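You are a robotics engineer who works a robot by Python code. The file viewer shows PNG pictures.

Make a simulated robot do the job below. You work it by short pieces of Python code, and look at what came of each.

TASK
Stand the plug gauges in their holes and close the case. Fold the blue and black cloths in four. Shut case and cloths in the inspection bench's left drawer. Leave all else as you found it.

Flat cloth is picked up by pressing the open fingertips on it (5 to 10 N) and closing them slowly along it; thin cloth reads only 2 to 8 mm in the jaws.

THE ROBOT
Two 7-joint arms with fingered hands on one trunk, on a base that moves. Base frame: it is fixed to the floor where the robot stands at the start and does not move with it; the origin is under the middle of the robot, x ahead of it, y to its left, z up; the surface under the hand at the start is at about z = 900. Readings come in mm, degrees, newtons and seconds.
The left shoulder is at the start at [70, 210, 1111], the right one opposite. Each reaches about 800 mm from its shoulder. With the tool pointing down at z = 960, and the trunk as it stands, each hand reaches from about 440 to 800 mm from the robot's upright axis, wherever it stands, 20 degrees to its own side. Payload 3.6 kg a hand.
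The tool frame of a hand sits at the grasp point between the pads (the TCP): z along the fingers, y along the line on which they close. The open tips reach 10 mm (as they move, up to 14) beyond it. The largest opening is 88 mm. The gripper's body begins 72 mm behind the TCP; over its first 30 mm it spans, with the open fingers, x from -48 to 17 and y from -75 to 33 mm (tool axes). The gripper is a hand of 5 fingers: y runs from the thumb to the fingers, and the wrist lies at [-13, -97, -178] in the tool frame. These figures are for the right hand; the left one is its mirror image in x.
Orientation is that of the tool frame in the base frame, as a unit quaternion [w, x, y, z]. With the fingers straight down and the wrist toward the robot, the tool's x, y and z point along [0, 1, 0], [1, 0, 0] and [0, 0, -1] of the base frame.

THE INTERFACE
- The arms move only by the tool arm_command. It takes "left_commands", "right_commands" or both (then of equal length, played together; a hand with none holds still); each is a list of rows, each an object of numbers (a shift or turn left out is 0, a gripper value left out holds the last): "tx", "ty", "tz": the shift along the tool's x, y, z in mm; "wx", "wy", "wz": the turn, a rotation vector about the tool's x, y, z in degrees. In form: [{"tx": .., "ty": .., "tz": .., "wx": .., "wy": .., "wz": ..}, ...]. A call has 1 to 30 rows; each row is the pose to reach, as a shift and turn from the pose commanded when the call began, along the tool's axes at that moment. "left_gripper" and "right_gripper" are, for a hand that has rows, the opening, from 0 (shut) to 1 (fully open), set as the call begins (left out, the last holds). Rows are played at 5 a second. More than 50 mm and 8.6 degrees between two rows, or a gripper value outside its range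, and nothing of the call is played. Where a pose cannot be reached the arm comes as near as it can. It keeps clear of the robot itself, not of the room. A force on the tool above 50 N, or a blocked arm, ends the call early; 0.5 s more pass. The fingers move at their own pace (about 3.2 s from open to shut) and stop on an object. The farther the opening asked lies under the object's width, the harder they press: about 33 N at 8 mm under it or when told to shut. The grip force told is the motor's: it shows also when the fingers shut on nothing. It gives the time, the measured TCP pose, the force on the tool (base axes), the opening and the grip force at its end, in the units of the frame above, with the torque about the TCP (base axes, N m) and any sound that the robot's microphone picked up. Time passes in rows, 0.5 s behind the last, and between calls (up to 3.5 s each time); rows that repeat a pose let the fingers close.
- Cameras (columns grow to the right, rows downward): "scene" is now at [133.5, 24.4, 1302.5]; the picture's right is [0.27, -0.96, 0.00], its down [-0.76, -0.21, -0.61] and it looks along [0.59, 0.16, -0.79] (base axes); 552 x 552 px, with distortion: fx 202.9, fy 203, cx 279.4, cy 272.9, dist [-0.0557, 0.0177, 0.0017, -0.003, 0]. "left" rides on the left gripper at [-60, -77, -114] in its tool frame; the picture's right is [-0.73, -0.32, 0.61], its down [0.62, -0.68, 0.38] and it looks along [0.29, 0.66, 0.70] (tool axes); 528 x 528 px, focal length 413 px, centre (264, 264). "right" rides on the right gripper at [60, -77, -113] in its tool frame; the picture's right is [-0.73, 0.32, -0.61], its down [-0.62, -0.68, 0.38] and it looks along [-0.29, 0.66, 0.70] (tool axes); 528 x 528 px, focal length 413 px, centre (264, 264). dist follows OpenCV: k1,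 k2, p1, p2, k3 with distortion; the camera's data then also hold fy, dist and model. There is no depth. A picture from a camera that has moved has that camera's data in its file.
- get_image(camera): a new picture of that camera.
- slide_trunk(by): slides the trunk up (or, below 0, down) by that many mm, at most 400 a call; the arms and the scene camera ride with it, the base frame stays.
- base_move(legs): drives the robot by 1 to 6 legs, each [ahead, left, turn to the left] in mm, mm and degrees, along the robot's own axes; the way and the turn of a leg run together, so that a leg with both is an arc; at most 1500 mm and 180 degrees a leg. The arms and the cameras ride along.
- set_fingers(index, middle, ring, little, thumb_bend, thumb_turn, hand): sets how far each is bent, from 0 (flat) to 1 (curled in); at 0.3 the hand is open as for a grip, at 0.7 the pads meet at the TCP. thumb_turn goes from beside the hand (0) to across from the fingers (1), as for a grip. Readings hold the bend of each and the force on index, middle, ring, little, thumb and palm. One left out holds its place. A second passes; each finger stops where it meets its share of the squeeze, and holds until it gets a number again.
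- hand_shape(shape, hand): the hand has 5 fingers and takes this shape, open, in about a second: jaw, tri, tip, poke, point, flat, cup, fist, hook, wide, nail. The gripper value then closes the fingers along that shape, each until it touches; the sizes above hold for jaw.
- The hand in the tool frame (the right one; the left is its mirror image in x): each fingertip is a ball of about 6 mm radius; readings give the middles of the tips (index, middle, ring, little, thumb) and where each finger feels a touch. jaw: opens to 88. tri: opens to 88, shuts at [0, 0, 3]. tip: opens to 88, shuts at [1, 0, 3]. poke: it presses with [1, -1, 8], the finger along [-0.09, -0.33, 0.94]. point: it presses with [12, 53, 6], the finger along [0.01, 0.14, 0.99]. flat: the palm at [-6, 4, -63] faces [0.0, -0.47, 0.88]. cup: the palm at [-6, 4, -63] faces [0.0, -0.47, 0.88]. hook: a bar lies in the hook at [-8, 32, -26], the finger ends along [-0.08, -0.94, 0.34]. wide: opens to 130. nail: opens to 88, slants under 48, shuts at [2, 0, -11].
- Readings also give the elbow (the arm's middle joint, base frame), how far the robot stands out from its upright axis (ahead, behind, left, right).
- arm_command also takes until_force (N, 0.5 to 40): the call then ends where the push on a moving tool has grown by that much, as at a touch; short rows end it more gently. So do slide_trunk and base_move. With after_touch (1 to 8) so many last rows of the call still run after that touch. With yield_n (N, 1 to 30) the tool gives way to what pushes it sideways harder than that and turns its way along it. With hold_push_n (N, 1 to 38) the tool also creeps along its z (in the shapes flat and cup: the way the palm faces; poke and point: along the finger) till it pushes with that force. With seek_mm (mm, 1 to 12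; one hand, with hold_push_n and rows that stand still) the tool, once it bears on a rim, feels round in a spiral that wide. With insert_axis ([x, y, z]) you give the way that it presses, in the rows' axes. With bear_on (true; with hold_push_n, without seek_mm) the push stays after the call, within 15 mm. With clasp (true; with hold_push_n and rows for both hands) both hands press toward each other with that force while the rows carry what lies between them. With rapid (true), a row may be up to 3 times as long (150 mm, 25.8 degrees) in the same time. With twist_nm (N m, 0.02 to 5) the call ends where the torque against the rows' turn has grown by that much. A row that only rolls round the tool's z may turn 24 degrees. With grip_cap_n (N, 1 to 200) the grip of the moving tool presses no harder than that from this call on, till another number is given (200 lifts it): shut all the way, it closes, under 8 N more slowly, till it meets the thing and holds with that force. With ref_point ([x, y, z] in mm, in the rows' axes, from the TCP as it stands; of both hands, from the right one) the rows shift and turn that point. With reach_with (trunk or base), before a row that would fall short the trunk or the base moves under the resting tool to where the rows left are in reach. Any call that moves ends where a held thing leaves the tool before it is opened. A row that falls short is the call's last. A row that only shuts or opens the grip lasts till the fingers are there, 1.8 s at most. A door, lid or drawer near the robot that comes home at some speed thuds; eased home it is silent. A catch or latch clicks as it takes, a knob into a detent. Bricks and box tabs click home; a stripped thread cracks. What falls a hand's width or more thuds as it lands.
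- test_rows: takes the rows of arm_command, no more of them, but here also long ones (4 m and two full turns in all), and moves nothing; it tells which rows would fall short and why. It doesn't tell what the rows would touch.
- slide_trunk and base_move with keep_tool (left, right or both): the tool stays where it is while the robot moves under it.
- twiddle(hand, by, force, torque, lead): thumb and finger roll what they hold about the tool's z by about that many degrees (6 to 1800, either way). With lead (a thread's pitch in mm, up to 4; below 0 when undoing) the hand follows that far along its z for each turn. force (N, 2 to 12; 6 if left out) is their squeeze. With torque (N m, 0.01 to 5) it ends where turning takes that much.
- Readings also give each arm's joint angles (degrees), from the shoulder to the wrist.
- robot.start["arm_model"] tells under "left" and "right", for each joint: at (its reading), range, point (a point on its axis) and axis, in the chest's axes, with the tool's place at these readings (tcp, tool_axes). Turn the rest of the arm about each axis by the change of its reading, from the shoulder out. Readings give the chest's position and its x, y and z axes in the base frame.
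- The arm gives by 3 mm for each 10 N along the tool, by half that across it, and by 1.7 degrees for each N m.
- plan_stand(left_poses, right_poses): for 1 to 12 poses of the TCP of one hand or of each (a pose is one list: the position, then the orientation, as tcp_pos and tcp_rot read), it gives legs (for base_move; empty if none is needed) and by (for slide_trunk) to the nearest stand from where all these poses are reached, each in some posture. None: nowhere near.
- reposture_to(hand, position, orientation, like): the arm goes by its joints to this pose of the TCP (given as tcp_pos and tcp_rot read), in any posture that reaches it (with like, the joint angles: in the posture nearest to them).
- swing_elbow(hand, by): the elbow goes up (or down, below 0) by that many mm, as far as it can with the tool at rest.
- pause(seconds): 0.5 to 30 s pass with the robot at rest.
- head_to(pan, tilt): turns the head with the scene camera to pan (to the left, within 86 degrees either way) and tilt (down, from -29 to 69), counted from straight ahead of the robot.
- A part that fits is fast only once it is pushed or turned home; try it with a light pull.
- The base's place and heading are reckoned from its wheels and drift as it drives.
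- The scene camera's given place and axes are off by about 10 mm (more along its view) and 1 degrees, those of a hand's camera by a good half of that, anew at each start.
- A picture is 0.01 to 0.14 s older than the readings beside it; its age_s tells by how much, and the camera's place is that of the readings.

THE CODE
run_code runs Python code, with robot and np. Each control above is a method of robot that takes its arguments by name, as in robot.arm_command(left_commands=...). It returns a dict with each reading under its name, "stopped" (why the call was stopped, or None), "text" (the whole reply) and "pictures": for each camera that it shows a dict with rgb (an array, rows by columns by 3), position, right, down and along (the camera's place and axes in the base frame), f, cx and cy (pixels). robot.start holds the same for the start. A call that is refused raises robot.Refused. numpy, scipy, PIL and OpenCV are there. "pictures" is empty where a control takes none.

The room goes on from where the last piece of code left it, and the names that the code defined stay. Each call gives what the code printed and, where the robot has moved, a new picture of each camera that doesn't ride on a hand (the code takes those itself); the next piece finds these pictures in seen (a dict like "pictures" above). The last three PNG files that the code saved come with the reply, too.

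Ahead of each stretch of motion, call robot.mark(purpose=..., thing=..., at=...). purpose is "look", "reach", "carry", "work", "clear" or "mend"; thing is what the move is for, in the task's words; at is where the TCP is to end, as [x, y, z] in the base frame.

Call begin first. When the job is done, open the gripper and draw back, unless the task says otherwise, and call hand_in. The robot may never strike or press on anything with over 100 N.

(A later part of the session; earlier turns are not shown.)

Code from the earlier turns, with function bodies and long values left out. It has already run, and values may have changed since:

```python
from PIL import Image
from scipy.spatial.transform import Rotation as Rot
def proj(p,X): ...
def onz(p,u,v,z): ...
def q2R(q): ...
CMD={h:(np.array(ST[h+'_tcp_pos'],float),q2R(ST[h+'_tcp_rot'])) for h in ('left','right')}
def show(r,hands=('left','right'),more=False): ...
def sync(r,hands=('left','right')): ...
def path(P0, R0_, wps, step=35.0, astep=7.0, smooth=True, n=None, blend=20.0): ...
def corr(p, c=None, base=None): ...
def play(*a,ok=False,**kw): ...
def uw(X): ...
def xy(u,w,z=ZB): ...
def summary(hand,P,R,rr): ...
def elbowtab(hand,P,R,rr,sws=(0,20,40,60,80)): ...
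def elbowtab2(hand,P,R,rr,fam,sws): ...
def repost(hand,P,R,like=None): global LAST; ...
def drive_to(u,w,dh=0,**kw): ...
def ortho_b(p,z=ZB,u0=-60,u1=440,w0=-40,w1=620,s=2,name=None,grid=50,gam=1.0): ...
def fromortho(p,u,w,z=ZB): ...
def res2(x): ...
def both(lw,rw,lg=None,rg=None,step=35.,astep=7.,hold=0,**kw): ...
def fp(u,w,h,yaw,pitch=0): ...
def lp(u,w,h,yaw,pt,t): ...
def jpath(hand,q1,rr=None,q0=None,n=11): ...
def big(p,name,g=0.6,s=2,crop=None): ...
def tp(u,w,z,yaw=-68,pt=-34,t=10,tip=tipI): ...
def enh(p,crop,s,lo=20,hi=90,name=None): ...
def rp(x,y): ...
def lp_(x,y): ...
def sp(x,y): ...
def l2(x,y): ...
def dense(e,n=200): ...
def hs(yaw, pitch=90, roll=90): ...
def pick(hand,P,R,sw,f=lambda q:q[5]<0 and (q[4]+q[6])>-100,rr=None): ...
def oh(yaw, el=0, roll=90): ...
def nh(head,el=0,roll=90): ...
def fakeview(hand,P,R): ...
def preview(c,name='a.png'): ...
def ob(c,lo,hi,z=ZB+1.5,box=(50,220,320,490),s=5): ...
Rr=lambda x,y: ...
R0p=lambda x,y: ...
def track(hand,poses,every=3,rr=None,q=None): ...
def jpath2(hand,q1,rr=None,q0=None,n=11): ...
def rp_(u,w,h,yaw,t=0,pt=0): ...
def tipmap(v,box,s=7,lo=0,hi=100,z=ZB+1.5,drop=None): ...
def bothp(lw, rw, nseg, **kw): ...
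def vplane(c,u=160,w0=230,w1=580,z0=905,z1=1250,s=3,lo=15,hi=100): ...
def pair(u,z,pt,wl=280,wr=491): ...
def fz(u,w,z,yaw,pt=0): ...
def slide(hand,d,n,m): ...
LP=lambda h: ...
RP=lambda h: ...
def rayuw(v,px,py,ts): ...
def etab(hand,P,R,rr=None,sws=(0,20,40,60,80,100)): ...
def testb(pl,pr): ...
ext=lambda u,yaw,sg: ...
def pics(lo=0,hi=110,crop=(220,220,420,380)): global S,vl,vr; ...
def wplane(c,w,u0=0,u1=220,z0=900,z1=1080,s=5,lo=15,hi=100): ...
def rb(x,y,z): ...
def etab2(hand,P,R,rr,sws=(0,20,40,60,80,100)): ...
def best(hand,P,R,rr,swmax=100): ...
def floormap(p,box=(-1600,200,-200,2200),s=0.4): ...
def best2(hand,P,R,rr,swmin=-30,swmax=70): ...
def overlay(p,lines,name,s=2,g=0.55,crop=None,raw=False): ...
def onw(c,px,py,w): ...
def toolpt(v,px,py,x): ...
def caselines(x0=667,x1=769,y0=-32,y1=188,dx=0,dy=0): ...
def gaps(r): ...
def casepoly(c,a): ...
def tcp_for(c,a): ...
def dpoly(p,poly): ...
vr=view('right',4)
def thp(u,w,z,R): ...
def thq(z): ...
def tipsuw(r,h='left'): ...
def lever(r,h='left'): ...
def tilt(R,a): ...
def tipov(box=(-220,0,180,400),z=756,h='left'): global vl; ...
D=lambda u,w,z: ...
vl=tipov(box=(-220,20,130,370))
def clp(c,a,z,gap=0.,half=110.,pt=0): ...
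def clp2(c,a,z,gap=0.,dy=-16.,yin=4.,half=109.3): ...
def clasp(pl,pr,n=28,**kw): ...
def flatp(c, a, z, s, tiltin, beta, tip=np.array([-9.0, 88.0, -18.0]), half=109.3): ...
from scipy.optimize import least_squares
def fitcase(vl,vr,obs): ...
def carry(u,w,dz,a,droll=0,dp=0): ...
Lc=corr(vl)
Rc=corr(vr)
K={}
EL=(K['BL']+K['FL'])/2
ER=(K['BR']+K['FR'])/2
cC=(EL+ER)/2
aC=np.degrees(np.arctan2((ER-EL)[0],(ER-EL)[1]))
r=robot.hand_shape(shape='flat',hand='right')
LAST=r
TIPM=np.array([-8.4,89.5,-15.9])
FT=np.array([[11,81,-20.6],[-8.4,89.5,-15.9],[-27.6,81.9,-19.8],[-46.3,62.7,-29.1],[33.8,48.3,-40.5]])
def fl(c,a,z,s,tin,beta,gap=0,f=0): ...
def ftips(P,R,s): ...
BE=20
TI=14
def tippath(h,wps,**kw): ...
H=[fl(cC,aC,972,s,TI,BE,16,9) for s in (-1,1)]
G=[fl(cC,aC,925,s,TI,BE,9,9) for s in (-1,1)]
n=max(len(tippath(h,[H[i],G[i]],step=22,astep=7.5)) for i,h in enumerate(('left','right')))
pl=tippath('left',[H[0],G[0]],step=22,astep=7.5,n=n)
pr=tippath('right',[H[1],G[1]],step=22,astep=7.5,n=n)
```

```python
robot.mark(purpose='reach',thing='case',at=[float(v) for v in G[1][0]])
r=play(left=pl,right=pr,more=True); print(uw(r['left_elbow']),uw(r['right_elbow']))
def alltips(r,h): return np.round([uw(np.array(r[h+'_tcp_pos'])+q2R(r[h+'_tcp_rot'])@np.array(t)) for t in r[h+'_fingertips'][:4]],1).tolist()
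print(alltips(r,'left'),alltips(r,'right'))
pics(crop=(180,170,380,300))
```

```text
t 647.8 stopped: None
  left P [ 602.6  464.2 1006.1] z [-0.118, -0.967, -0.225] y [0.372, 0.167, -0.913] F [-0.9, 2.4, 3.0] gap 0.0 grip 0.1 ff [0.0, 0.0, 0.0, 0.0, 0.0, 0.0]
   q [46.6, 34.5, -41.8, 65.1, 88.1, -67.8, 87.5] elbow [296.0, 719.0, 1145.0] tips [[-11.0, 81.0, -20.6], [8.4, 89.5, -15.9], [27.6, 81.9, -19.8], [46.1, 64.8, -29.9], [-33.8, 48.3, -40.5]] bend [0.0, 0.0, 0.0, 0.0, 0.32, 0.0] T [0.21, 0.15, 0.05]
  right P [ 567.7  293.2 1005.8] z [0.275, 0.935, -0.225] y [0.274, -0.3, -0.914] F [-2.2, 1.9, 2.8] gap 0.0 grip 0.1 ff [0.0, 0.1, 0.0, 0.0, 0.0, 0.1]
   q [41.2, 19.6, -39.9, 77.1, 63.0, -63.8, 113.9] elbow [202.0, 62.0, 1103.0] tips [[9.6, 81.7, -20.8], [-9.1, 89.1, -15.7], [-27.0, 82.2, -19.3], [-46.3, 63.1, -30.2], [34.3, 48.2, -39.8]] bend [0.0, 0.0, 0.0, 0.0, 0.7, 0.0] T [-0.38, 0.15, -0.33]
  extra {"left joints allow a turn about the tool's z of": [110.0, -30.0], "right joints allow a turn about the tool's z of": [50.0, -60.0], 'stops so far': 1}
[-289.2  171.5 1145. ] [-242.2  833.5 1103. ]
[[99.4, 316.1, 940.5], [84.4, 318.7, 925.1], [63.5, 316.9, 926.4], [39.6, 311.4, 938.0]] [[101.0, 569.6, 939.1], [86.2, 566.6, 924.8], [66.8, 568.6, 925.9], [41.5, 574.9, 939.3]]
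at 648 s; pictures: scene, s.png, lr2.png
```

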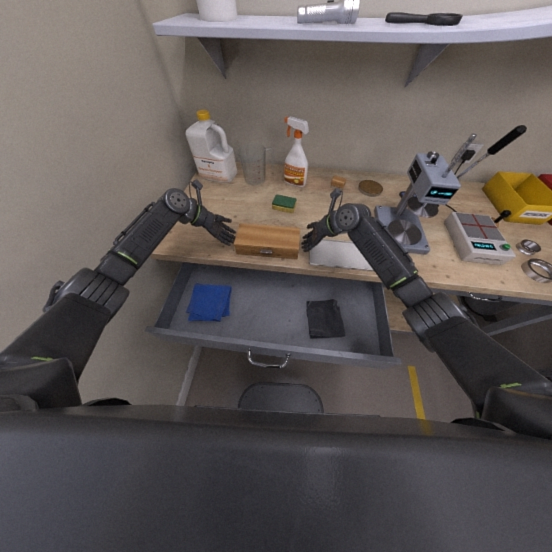

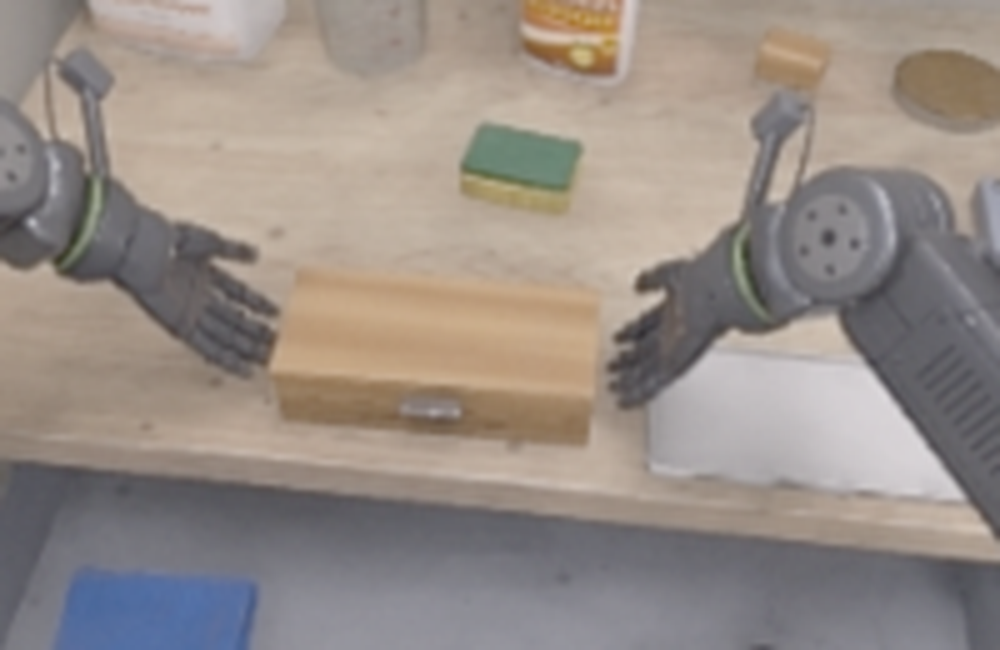

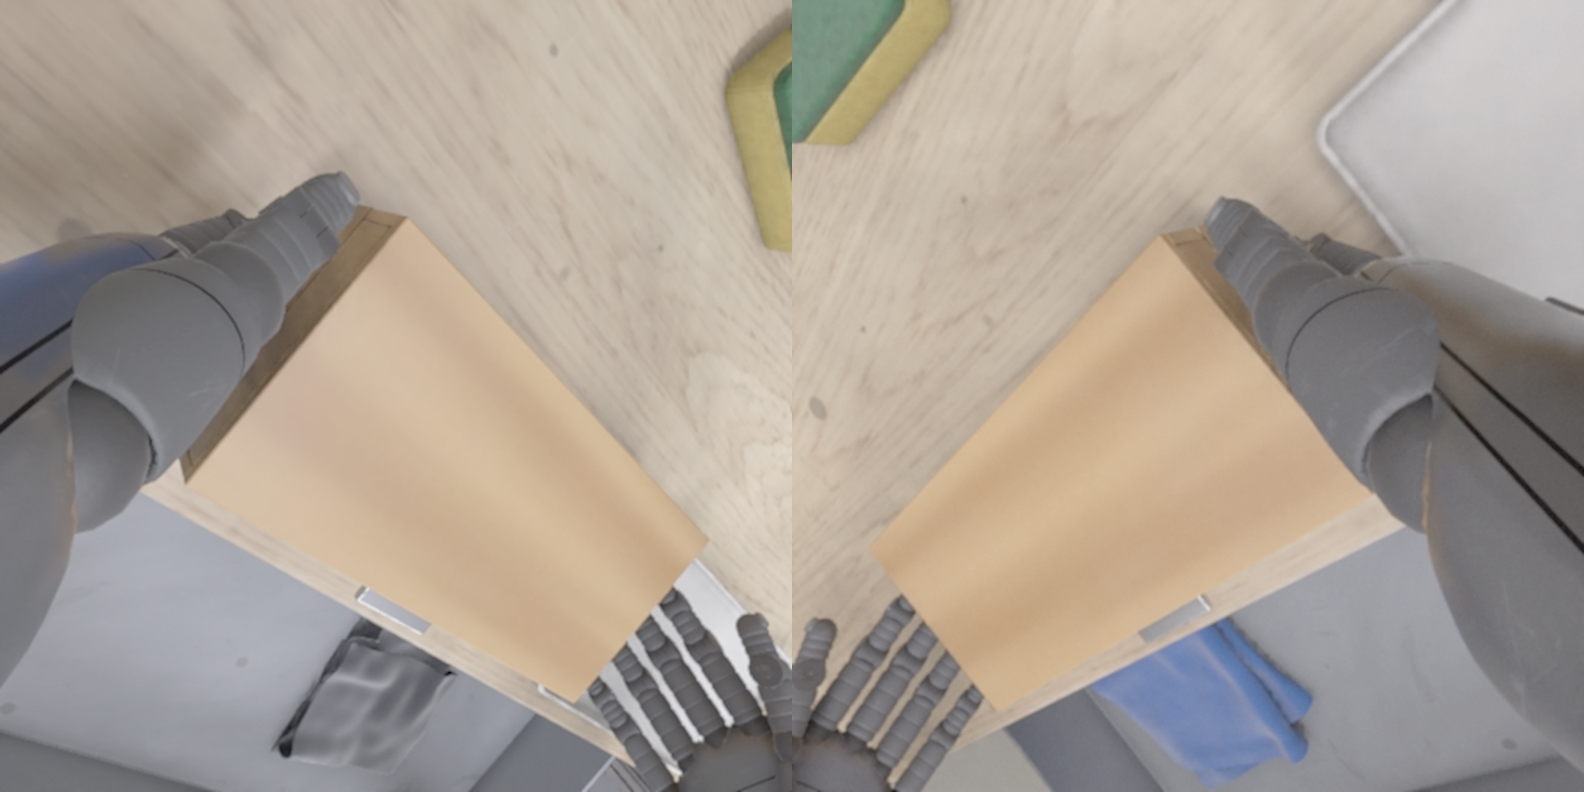

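```python
G2=[fl(cC,aC,911.5,s,TI,BE,4,9) for s in (-1,1)]
r=play(left=path(*CMD['left'],[G2[0]],n=2),right=path(*CMD['right'],[G2[1]],n=2),quiet=True); print(alltips(r,'left'),alltips(r,'right'),r['left_contact_force'],r['right_contact_force'])
F0=(np.array(r['left_contact_force']),np.array(r['right_contact_force']))
robot.mark(purpose='carry',thing='case',at=[float(v) for v in fl((-115,462),0,757,1,TI,BE,0,9)[0]])
def clasp(pl,pr,n=28,**kw):
    r=play(left=pl,right=pr,hold_push_n=n,clasp=True,ok=True,**kw)
    if not r['stopped']:
        CMD['left']=(CMD['left'][0],pl[-1][1]); CMD['right']=(CMD['right'][0],pr[-1][1])
    print(alltips(r,'left'),alltips(r,'right'),'net',np.array(r['left_contact_force'])-F0[0],np.array(r['right_contact_force'])-F0[1]); return r
r=clasp([CMD['left']]*12,[CMD['right']]*12,n=28,more=True)
pics(crop=(200,195,340,280)); VL0,VR0=vl,vr
```

```text
[[100.1, 321.3, 926.8], [85.1, 324.0, 911.3], [64.2, 322.2, 912.6], [40.2, 316.7, 924.1]] [[100.8, 564.7, 925.4], [86.0, 561.7, 911.1], [66.7, 563.7, 912.2], [41.4, 570.0, 925.6]] [-1.4, 2.0, 2.8] [-3.1, 1.6, 3.1]
t 652.0 stopped: None
  left P [599.9 442.5 989.8] z [-0.093, -0.951, -0.296] y [0.379, 0.242, -0.893] F [4.0, 31.7, 1.3] gap 0.0 grip 0.1 ff [8.9, 9.6, 9.4, 2.0, 0.0, 0.0]
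   q [46.6, 32.7, -44.6, 67.5, 81.6, -65.2, 93.5] elbow [297.0, 709.0, 1141.0] tips [[-10.0, 83.0, -23.4], [8.7, 92.0, -19.9], [27.5, 83.7, -21.7], [45.9, 62.4, -29.9], [-33.8, 48.3, -40.5]] bend [0.0, 0.0, 0.0, 0.01, 0.32, 0.0] T [2.31, -0.22, 0.55]
  right P [574.8 314.3 989.1] z [0.299, 0.905, -0.304] y [0.244, -0.381, -0.892] F [-11.9, -28.0, 3.0] gap 0.0 grip 0.0 ff [9.1, 11.4, 9.0, 1.5, 0.0, 0.1]
   q [42.7, 15.7, -43.1, 74.3, 55.7, -64.1, 118.8] elbow [214.0, 81.0, 1104.0] tips [[10.2, 82.5, -22.9], [-9.5, 92.1, -19.6], [-28.2, 83.8, -22.2], [-46.3, 63.1, -30.2], [34.3, 48.2, -39.8]] bend [0.0, 0.0, 0.0, 0.01, 0.7, 0.0] T [-2.51, 0.83, -0.89]
  extra {'left_mean force': [1.15, 18.75, 4.37], 'left_touch': [[-10.8, 81.8, -19.9], [8.9, 90.9, -16.5], [27.3, 83.6, -19.4], [46.1, 61.7, -26.5], None], 'right_mean force': [-7.87, -15.01, 4.27], 'right_touch': [[9.8, 81.9, -19.5], [-9.0, 90.8, -16.9], [-28.3, 82.8, -19.5], [-45.7, 61.9, -26.4], None], "left joints allow a turn about the tool's z of": [110.0, -30.0], "right joints allow a turn about the tool's z of": [50.0, -120.0], 'stops so far': 1}
[[99.6, 329.0, 926.0], [85.2, 329.6, 910.6], [64.7, 330.6, 912.2], [39.7, 329.6, 927.4]] [[102.4, 556.2, 925.9], [87.3, 556.3, 909.7], [66.7, 556.2, 911.7], [42.3, 557.3, 926.5]] net [ 5.4 29.7 -1.5] [ -8.8 -29.6  -0.1]
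at 652 s; pictures: scene, s.png, lr2.png
```

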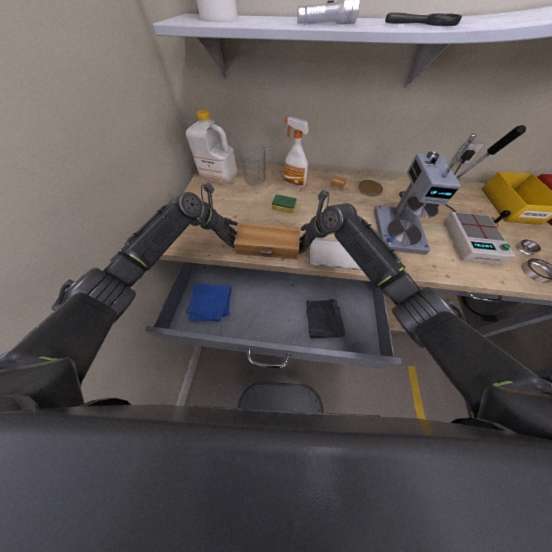

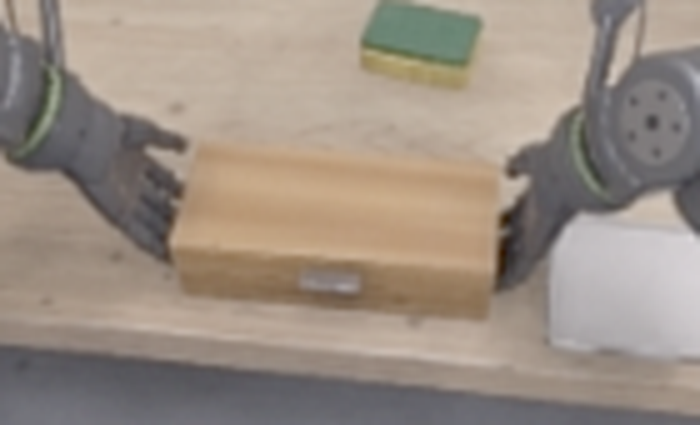

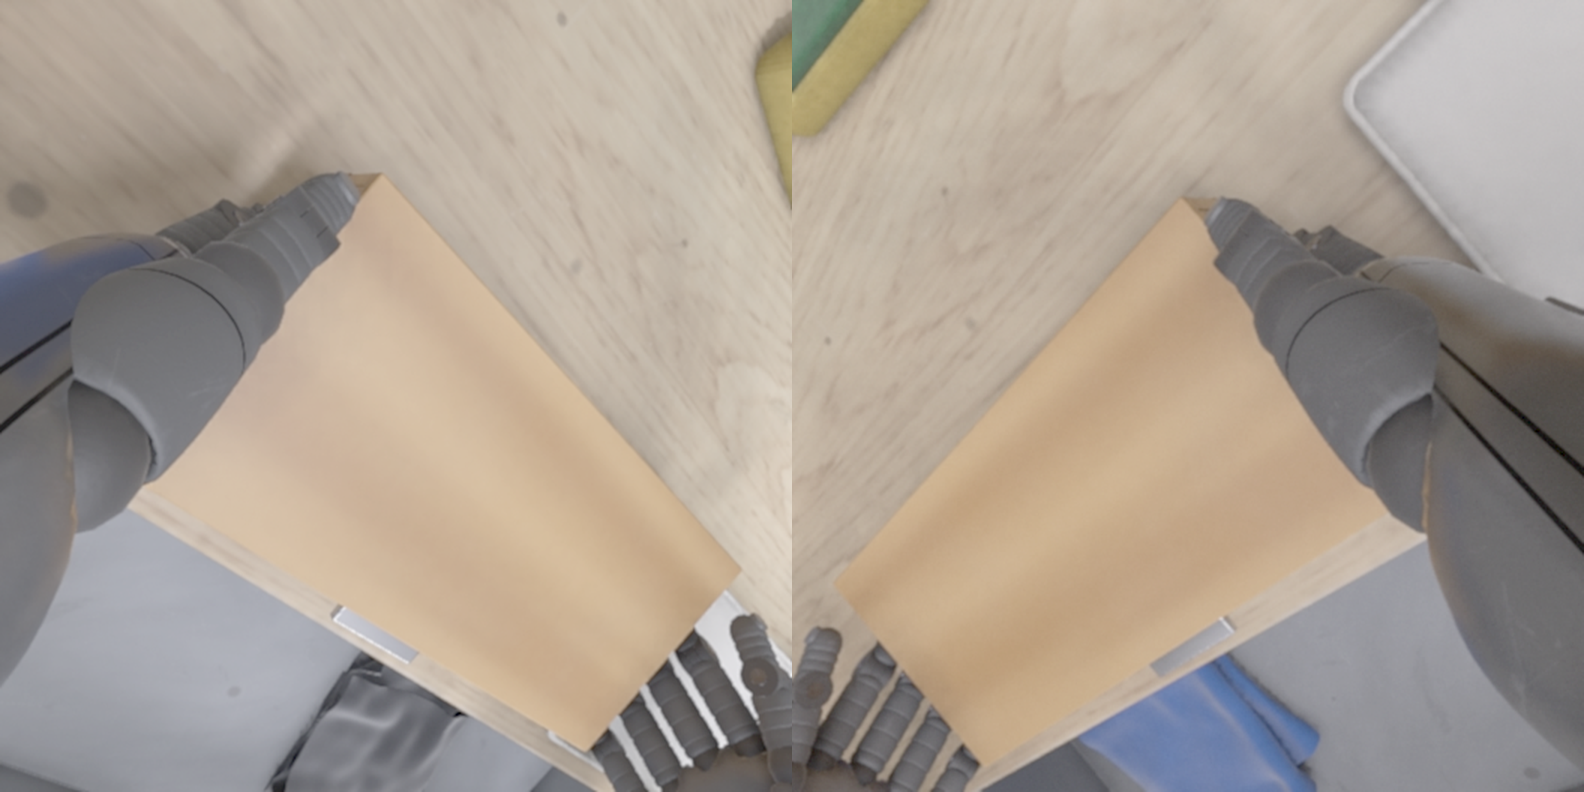

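```python
PL,RL=CMD['left']; PR,RR=CMD['right']
zs=(2,5,9,13,16,16,16)
r=clasp([(PL+[0,0,z],RL) for z in zs],[(PR+[0,0,z],RR) for z in zs],n=28,more=True)
pics(crop=(200,195,340,280))
d=np.abs(vl['rgb'].astype(int)-VL0['rgb'].astype(int)).max(2); d2=np.abs(vr['rgb'].astype(int)-VR0['rgb'].astype(int)).max(2)
Image.fromarray(np.clip(np.hstack([d,d2])*5,0,255).astype(np.uint8)).resize((1584,792)).save('d.png')
```

```text
t 654.1 stopped: None
  left P [ 601.5  446.6 1003.5] z [-0.092, -0.951, -0.294] y [0.374, 0.241, -0.895] F [4.5, 31.4, -3.9] gap 80.6 grip 0.0 ff [9.1, 12.5, 9.0, 0.0, 0.1, 0.0]
   q [47.0, 34.1, -44.0, 69.9, 81.9, -66.7, 95.2] elbow [297.0, 716.0, 1145.0] tips [[-9.8, 80.0, -19.6], [8.7, 89.1, -15.4], [27.3, 81.1, -19.4], [45.9, 62.4, -29.9], [-33.8, 48.3, -40.5]] bend [0.01, 0.0, 0.01, 0.0, 0.32, 0.0] T [2.18, -0.21, 0.6]
  right P [ 575.1  310.6 1002.1] z [0.295, 0.908, -0.296] y [0.248, -0.372, -0.894] F [-8.6, -27.8, -6.2] gap 0.0 grip 0.1 ff [9.0, 12.2, 9.2, 0.3, 0.0, 0.0]
   q [42.9, 16.8, -42.2, 76.9, 56.4, -65.7, 119.6] elbow [212.0, 75.0, 1106.0] tips [[10.6, 81.0, -20.5], [-8.6, 89.2, -17.6], [-27.2, 82.4, -20.0], [-45.8, 61.8, -28.3], [34.3, 48.2, -39.8]] bend [0.0, 0.0, 0.0, 0.01, 0.7, 0.0] T [-2.14, 0.52, -0.87]
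  extra {'left_mean force': [4.47, 31.67, -3.72], 'left_touch': [[-9.9, 79.1, -17.5], [9.3, 88.7, -13.8], [27.9, 80.2, -16.3], None, None], 'right_mean force': [-8.54, -27.83, -6.1], 'right_touch': [[9.9, 78.2, -17.3], [-9.0, 88.6, -14.7], [-27.7, 80.9, -16.4], [-46.5, 60.8, -23.8], None], "left joints allow a turn about the tool's z of": [110.0, -30.0], "right joints allow a turn about the tool's z of": [50.0, -130.0], 'stops so far': 1}
[[99.2, 329.3, 940.9], [85.1, 330.6, 925.3], [64.6, 329.4, 927.5], [40.1, 325.4, 941.1]] [[104.0, 556.3, 939.3], [88.8, 556.3, 924.7], [68.8, 556.6, 925.2], [43.9, 558.2, 939.9]] net [ 5.9 29.4 -6.7] [ -5.5 -29.4  -9.3]
at 654 s; pictures: scene, s.png, lr2.png, d.png
```

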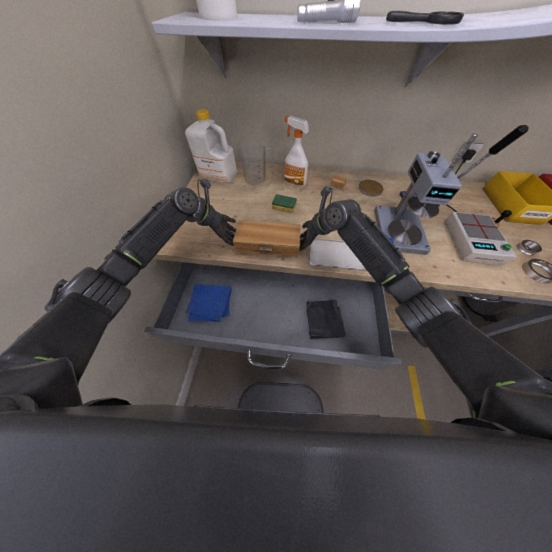

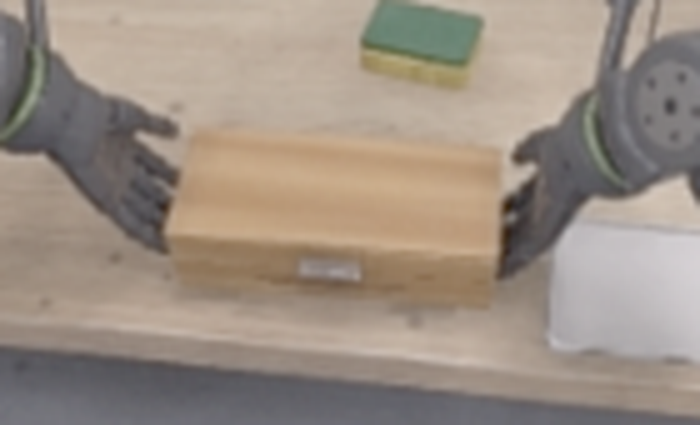

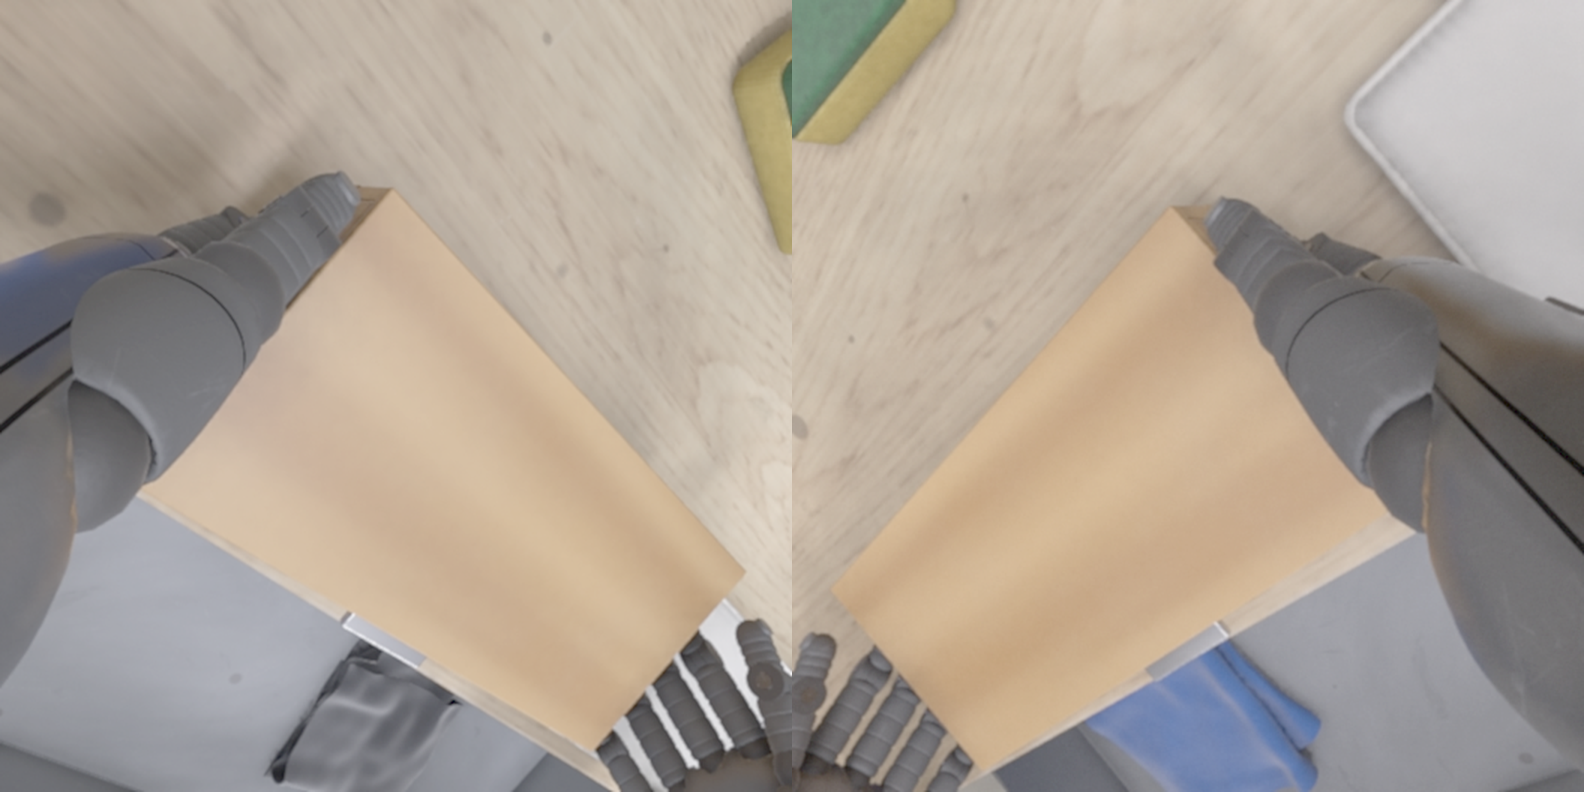

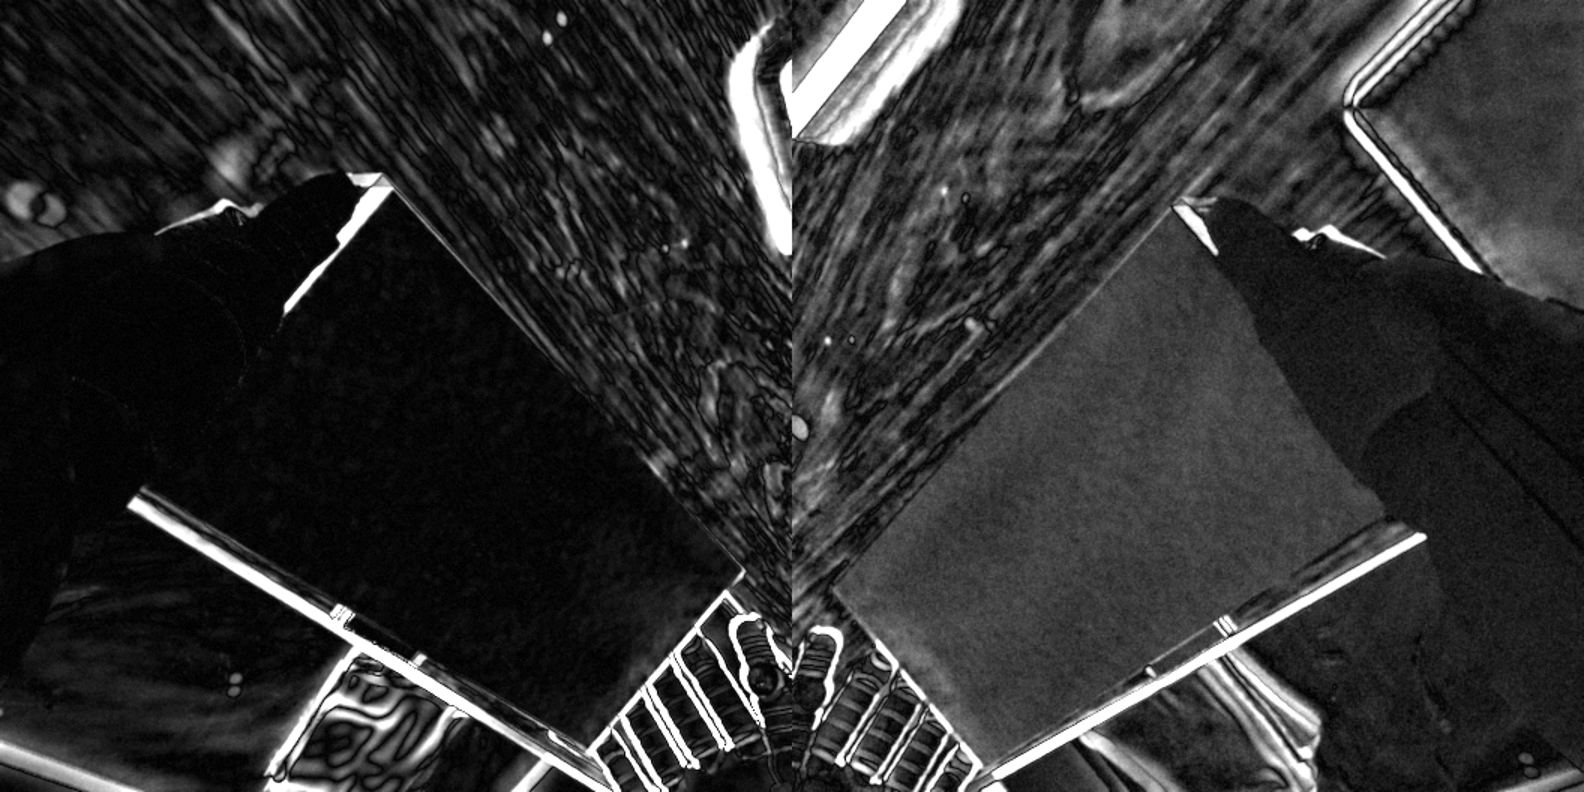

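```python
def fit2(vl,vr,ol,orr,x0):
    Lc=corr(vl); Rc=corr(vr); M={'BL':(49,-109.4,56.5),'FL':(-49,-109.4,56.5),'BR':(49,109.4,56.5),'FR':(-49,109.4,56.5)}
    Wf=lambda x,k: Rot.from_euler('zyx',[-x[3],x[4],x[5]],degrees=True).apply(M[k])+x[:3]
    def res(x):
        o=[]
        for c,ob_,dx in ((Lc,ol,0),(Rc,orr,792)):
            for k,px in ob_.items():
                uv=proj(c,xy(*Wf(x,k))[None])[0]; o+=[uv[0]*1.5-px[0]+dx,uv[1]*1.5-px[1]]
        return o
    s=least_squares(res,x0); print(np.round(s.x,1),'rms',round(np.sqrt(np.mean(s.fun**2)),1)); return s.x
fit2(VL0,VR0,dict(BL=(382,173),BR=(742,569),FR=(590,750)),dict(BR=(1184,198),BL=(833,582),FL=(979,765)),[77,443,903,0,0,0])
fit2(vl,vr,dict(BL=(392,188),BR=(746,572),FR=(597,750)),dict(BR=(1173,207),BL=(832,589),FL=(975,765)),[77,443,903,0,0,0])
PL,RL=CMD['left']; PR,RR=CMD['right']; c1=xy(77.2,443,0); a1=0.5
W=[carry(55,445,6,0.5),carry(-72,459,5,0),carry(-104,462,-14,0),carry(-112,462,-55,0),carry(-112,462,-156,0)]
pl,pr=bothp([x[0] for x in W],[x[1] for x in W],[1,6,2,2,5])
print(len(pl)); track('left',pl,3); track('right',pr,3); print(testb(pl,pr)[:100])
for P,R,s in (pl[-1]+(-1,),pr[-1]+(1,)):
    print('cam',np.round(uw(P+R@np.array([60.*s,-77,-113]))),'wrist',np.round(uw(P+R@np.array([-13.*s,-97,-178]))),'edge',np.round(uw(P+R@np.array([-48.*s,0,-72]))),ftips(P,R,s)[[1,4]].tolist())
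```

```text
[ 79.4 442.9 901.9   0.6   1.4  -0.3] rms 1.8
[ 80.4 442.6 915.8   1.1   1.1  -0.5] rms 2.1
17
0 [  56.  374. 1006.] [48, 37, -49, 70, 91, -63, 92] err 0.0 m 18 elb [-289.  162. 1151.]
3 [  -8.  381. 1009.] [44, 50, -56, 90, 93, -54, 101] err 0.0 m 27 elb [-333.  114. 1167.]
6 [ -71.  388. 1009.] [39, 59, -59, 106, 90, -47, 108] err 0.0 m 34 elb [-373.   84. 1183.]
9 [-116.  392.  979.] [33, 63, -61, 112, 86, -40, 110] err 0.0 m 32 elb [-400.   74. 1184.]
12 [-122.  392.  918.] [27, 59, -62, 104, 86, -35, 102] err 0.0 m 40 elb [-402.   89. 1156.]
15 [-122.  392.  858.] [23, 52, -61, 92, 90, -33, 90] err 0.0 m 48 elb [-401.  112. 1123.]
16 [-122.  392.  848.] [22, 50, -61, 90, 91, -33, 88] err 0.0 m 48 elb [-401.  117. 1117.]
0 [  59.  513. 1005.] [43, 20, -45, 79, 63, -61, 118] err 0.0 m 20 elb [-234.  834. 1106.]
3 [  -5.  519. 1008.] [38, 29, -50, 97, 59, -59, 131] err 0.0 m 22 elb [-262.  881. 1100.]
6 [ -69.  526. 1007.] [27, 33, -47, 112, 52, -62, 138] err 0.0 m 19 elb [-304.  903. 1080.]
9 [-114.  531.  978.] [15, 32, -42, 118, 45, -62, 135] err 0.0 m 19 elb [-356.  903. 1054.]
12 [-120.  531.  917.] [7, 27, -38, 109, 42, -57, 125] err 0.0 m 24 elb [-391.  881. 1033.]
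15 [-120.  531.  856.] [4, 22, -36, 98, 43, -50, 114] err 0.0 m 31 elb [-407.  858. 1021.]
16 [-120.  531.  846.] [3, 21, -36, 96, 44, -49, 112] err 0.0 m 32 elb [-409.  854. 1019.]
every row is in reach
left fingertips at the last pose, as now bent (base frame): [[450.0, 484.0, 78
cam [-100.  301.  964.] wrist [-181.  243.  972.] edge [-173.  322.  848.] [[-101.2, 354.8, 766.7], [-77.2, 341.0, 824.3]]
cam [-98. 621. 963.] wrist [-179.  680.  971.] edge [-171.  600.  846.] [[-99.4, 567.8, 765.3], [-75.5, 581.6, 822.9]]
at 654 s; pictures: scene
```

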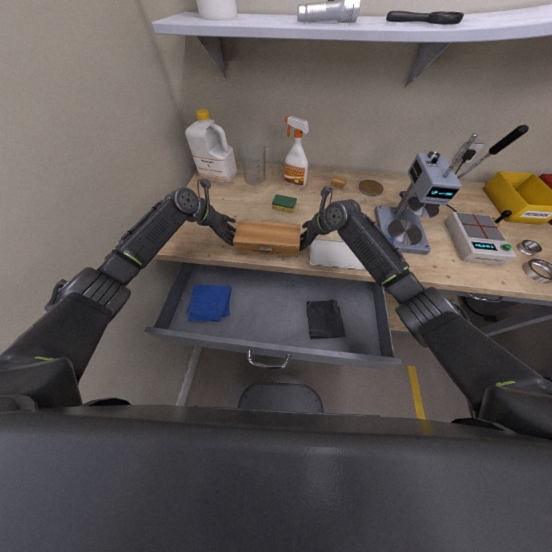

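```python
r=clasp(pl,pr,n=28,more=True); print(uw(r['left_elbow']),uw(r['right_elbow']))
pics(crop=(170,240,380,380))
```

```text
t 658.2 stopped: None
  left P [412.8 468.3 848.9] z [-0.1, -0.952, -0.288] y [0.379, 0.231, -0.896] F [4.6, 27.9, -3.2] gap 80.6 grip 0.0 ff [6.9, 14.3, 5.4, 0.0, 0.0, 0.0]
   q [12.0, 45.7, -44.5, 93.6, 74.5, -42.7, 95.8] elbow [166.0, 786.0, 1092.0] tips [[-10.4, 80.2, -20.9], [8.6, 90.0, -18.0], [26.9, 82.1, -20.1], [45.9, 62.4, -29.9], [-33.8, 48.3, -40.5]] bend [0.0, 0.0, 0.0, 0.0, 0.32, 0.0] T [1.94, -0.14, 0.55]
  right P [384.  331.9 846.8] z [0.3, 0.909, -0.29] y [0.246, -0.368, -0.897] F [-8.0, -23.8, -5.2] gap 80.6 grip 0.0 ff [6.6, 13.6, 6.4, 0.0, 0.0, 0.0]
   q [8.6, 26.4, -45.2, 97.9, 39.2, -47.8, 125.0] elbow [50.0, 51.0, 1033.0] tips [[10.6, 81.0, -20.5], [-8.6, 89.2, -17.6], [-28.0, 80.8, -19.2], [-45.5, 63.2, -30.9], [34.3, 48.2, -39.8]] bend [0.01, 0.0, 0.01, 0.0, 0.7, 0.0] T [-1.98, 0.62, -0.8]
  extra {'left_touch': [[-10.2, 79.5, -16.8], [9.3, 89.0, -14.2], [27.2, 80.6, -17.2], None, None], 'right_touch': [[10.1, 78.7, -16.5], [-8.7, 88.7, -13.6], [-28.1, 80.3, -16.7], None, None], "left joints allow a turn about the tool's z of": [30.0, -80.0], "right joints allow a turn about the tool's z of": [100.0, -140.0], 'stops so far': 1}
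[[-88.6, 347.4, 786.6], [-103.1, 347.2, 770.5], [-123.1, 347.6, 772.0], [-148.3, 344.3, 786.1]] [[-87.7, 575.6, 783.6], [-102.9, 575.4, 769.0], [-124.0, 574.4, 770.6], [-147.3, 580.2, 783.9]] net [ 6.  25.9 -6. ] [ -4.9 -25.4  -8.3]
[-430.4  133.5 1092. ] [-388.5  876.4 1033. ]
at 658 s; pictures: scene, s.png, lr2.png
```

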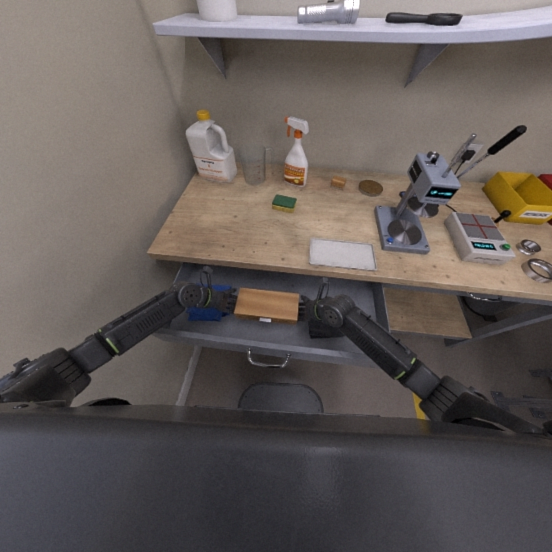

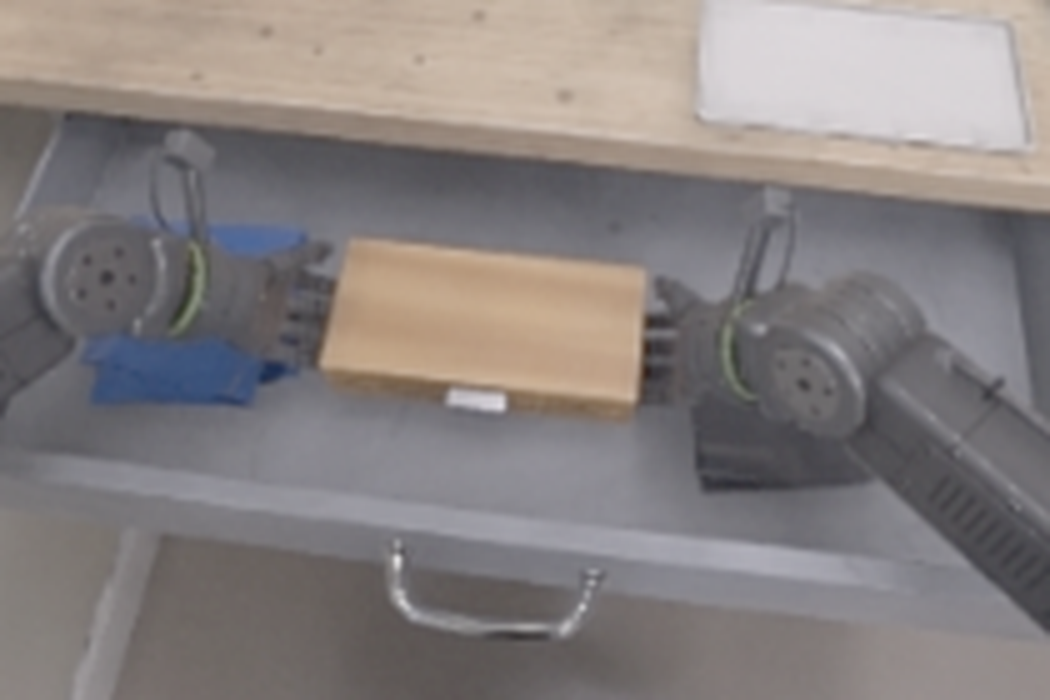

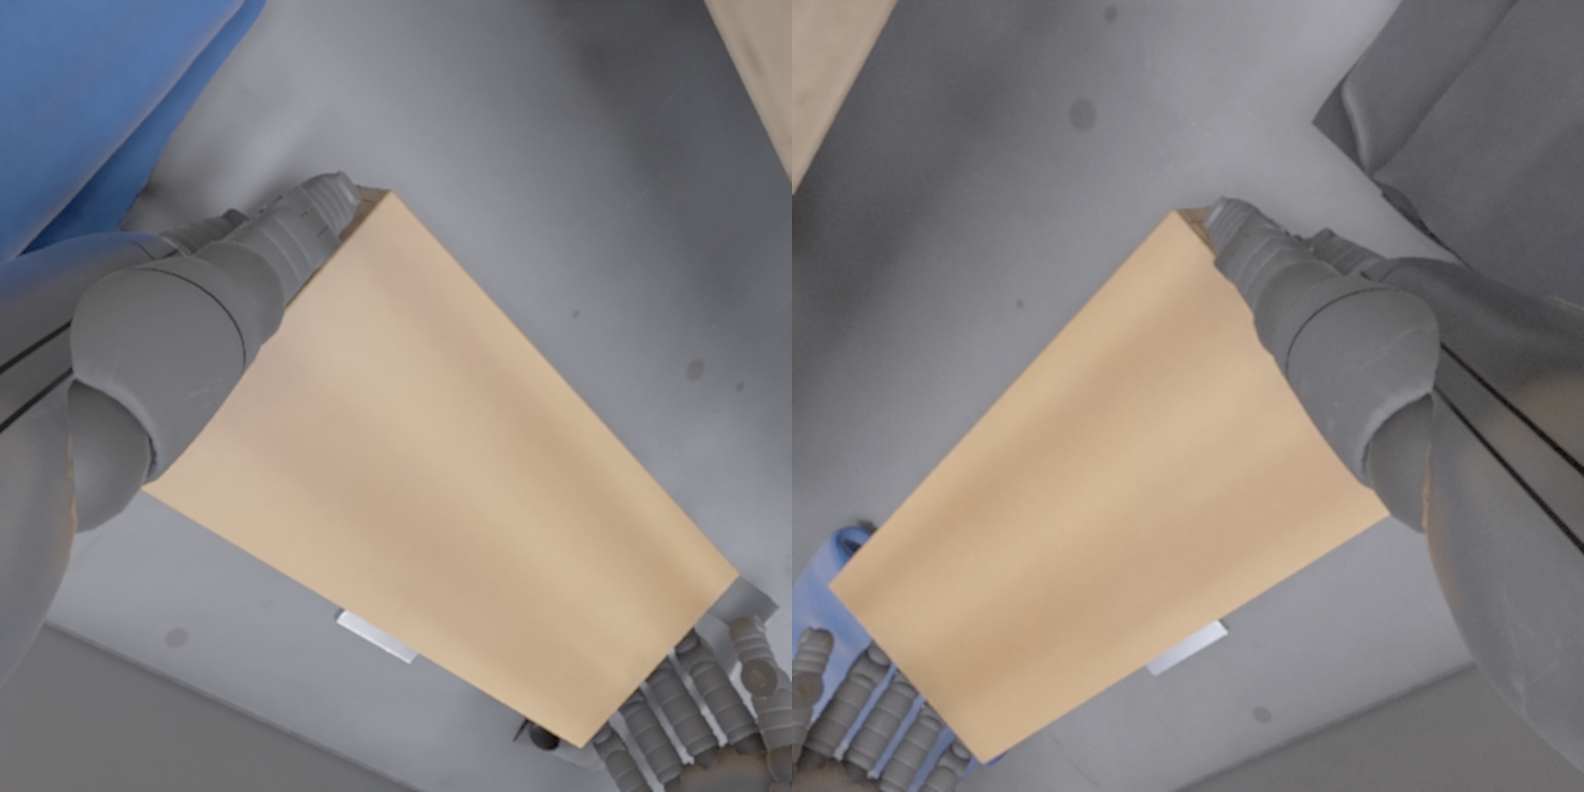

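```python
PL,RL=CMD['left']; PR,RR=CMD['right']
zs=(4,8,11,13,14.8,16,16)
r=clasp([(PL-[0,0,z*1.04],RL) for z in zs],[(PR-[0,0,z],RR) for z in zs],n=27,more=False)
```

```text
t 660.3 stopped: None
  left P [413.1 469.3 834.5] z [-0.097, -0.95, -0.296] y [0.387, 0.238, -0.891] F [4.4, 28.1, 5.1] gap 80.6 grip 0.0 ff [6.2, 15.2, 5.3, 0.0, 0.0, 0.0]
  right P [384.1 331.7 833.7] z [0.305, 0.904, -0.3] y [0.249, -0.379, -0.891] F [-9.0, -23.5, 5.6] gap 80.6 grip 0.1 ff [4.1, 15.7, 6.5, 0.1, 0.0, 0.0]
  extra {'left_touch': [[-9.8, 78.8, -15.8], [8.7, 87.5, -13.2], [27.7, 80.0, -15.3], None, None], 'right_touch': [[10.1, 77.9, -15.3], [-8.9, 86.8, -11.7], [-27.0, 78.0, -14.6], None, None], "left joints allow a turn about the tool's z of": [30.0, -70.0], "right joints allow a turn about the tool's z of": [100.0, -130.0], 'stops so far': 1}
[[-88.2, 346.9, 771.8], [-102.7, 347.5, 757.0], [-123.1, 347.3, 758.7], [-147.7, 342.6, 772.0]] [[-88.4, 575.1, 772.3], [-103.0, 573.6, 756.7], [-123.3, 574.7, 758.4], [-146.9, 580.9, 771.1]] net [ 5.8 26.1  2.3] [ -5.9 -25.1   2.5]
at 660 s; pictures: scene
```

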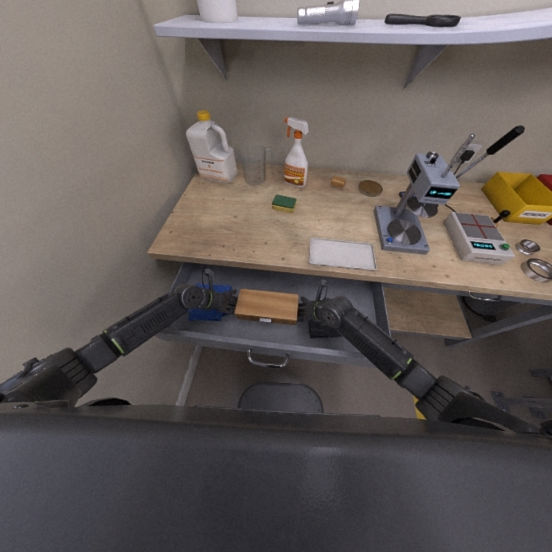

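```python
PL,RL=CMD['left']; PR,RR=CMD['right']
robot.mark(purpose='clear',thing='case',at=[float(v) for v in PR+D(-40,30,135)])
seq=((0,7,0),(0,15,0),(0,22,2),(0,26,14),(-2,28,45),(-8,28,82),(-18,28,115),(-28,28,133))
r=play(left=[(PL+D(u,-d,z),RL) for u,d,z in seq],right=[(PR+D(u,d,z),RR) for u,d,z in seq],lg=1,rg=1,ok=True,more=True); sync(r)
print(alltips(r,'left'),alltips(r,'right'),uw(r['left_elbow']))
pics(crop=(150,240,400,380))
```

```text
NOTE left off by [ -4.6 -14.3   1.3]
  NOTE right off by [ 1.  13.9  2.6]
t 662.6 stopped: None
  left P [387.  488.3 968.8] z [-0.122, -0.965, -0.231] y [0.372, 0.171, -0.912] F [-1.6, 1.8, 2.7] gap 0.0 grip 0.2 ff [0.1, 0.0, 0.0, 0.0, 0.1, 0.0]
   q [8.6, 61.7, -36.3, 116.1, 81.2, -46.4, 106.5] elbow [154.0, 845.0, 1155.0] tips [[-10.1, 81.4, -21.6], [8.8, 89.0, -16.1], [26.9, 78.6, -15.7], [45.9, 62.4, -29.9], [-33.8, 48.3, -40.5]] bend [0.0, 0.0, 0.03, 0.0, 0.32, 0.0] T [0.23, 0.09, 0.1]
  right P [351.8 324.1 969.3] z [0.288, 0.929, -0.231] y [0.269, -0.31, -0.912] F [-2.6, 1.8, 2.2] gap 80.6 grip 0.0 ff [0.0, 0.1, 0.0, 0.1, 0.0, 0.0]
   q [7.1, 35.3, -39.6, 123.5, 42.1, -60.9, 135.8] elbow [36.0, 9.0, 1054.0] tips [[10.7, 80.8, -20.8], [-8.6, 88.8, -15.4], [-27.5, 81.9, -19.9], [-45.5, 63.2, -30.9], [34.3, 48.2, -39.8]] bend [0.0, 0.0, 0.01, 0.0, 0.7, 0.0] T [-0.31, 0.08, -0.37]
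  extra {"left joints allow a turn about the tool's z of": [40.0, -90.0], "right joints allow a turn about the tool's z of": [130.0, -360.0], 'stops so far': 1}
[[-117.1, 336.8, 903.0], [-132.0, 340.2, 888.4], [-152.4, 343.2, 891.6], [-176.8, 333.5, 903.3]] [[-116.3, 585.7, 904.1], [-131.4, 582.4, 889.0], [-151.8, 585.0, 889.9], [-175.8, 591.1, 903.3]] [-454.6   78.3 1155. ]
at 663 s; pictures: scene, s.png, lr2.png
```

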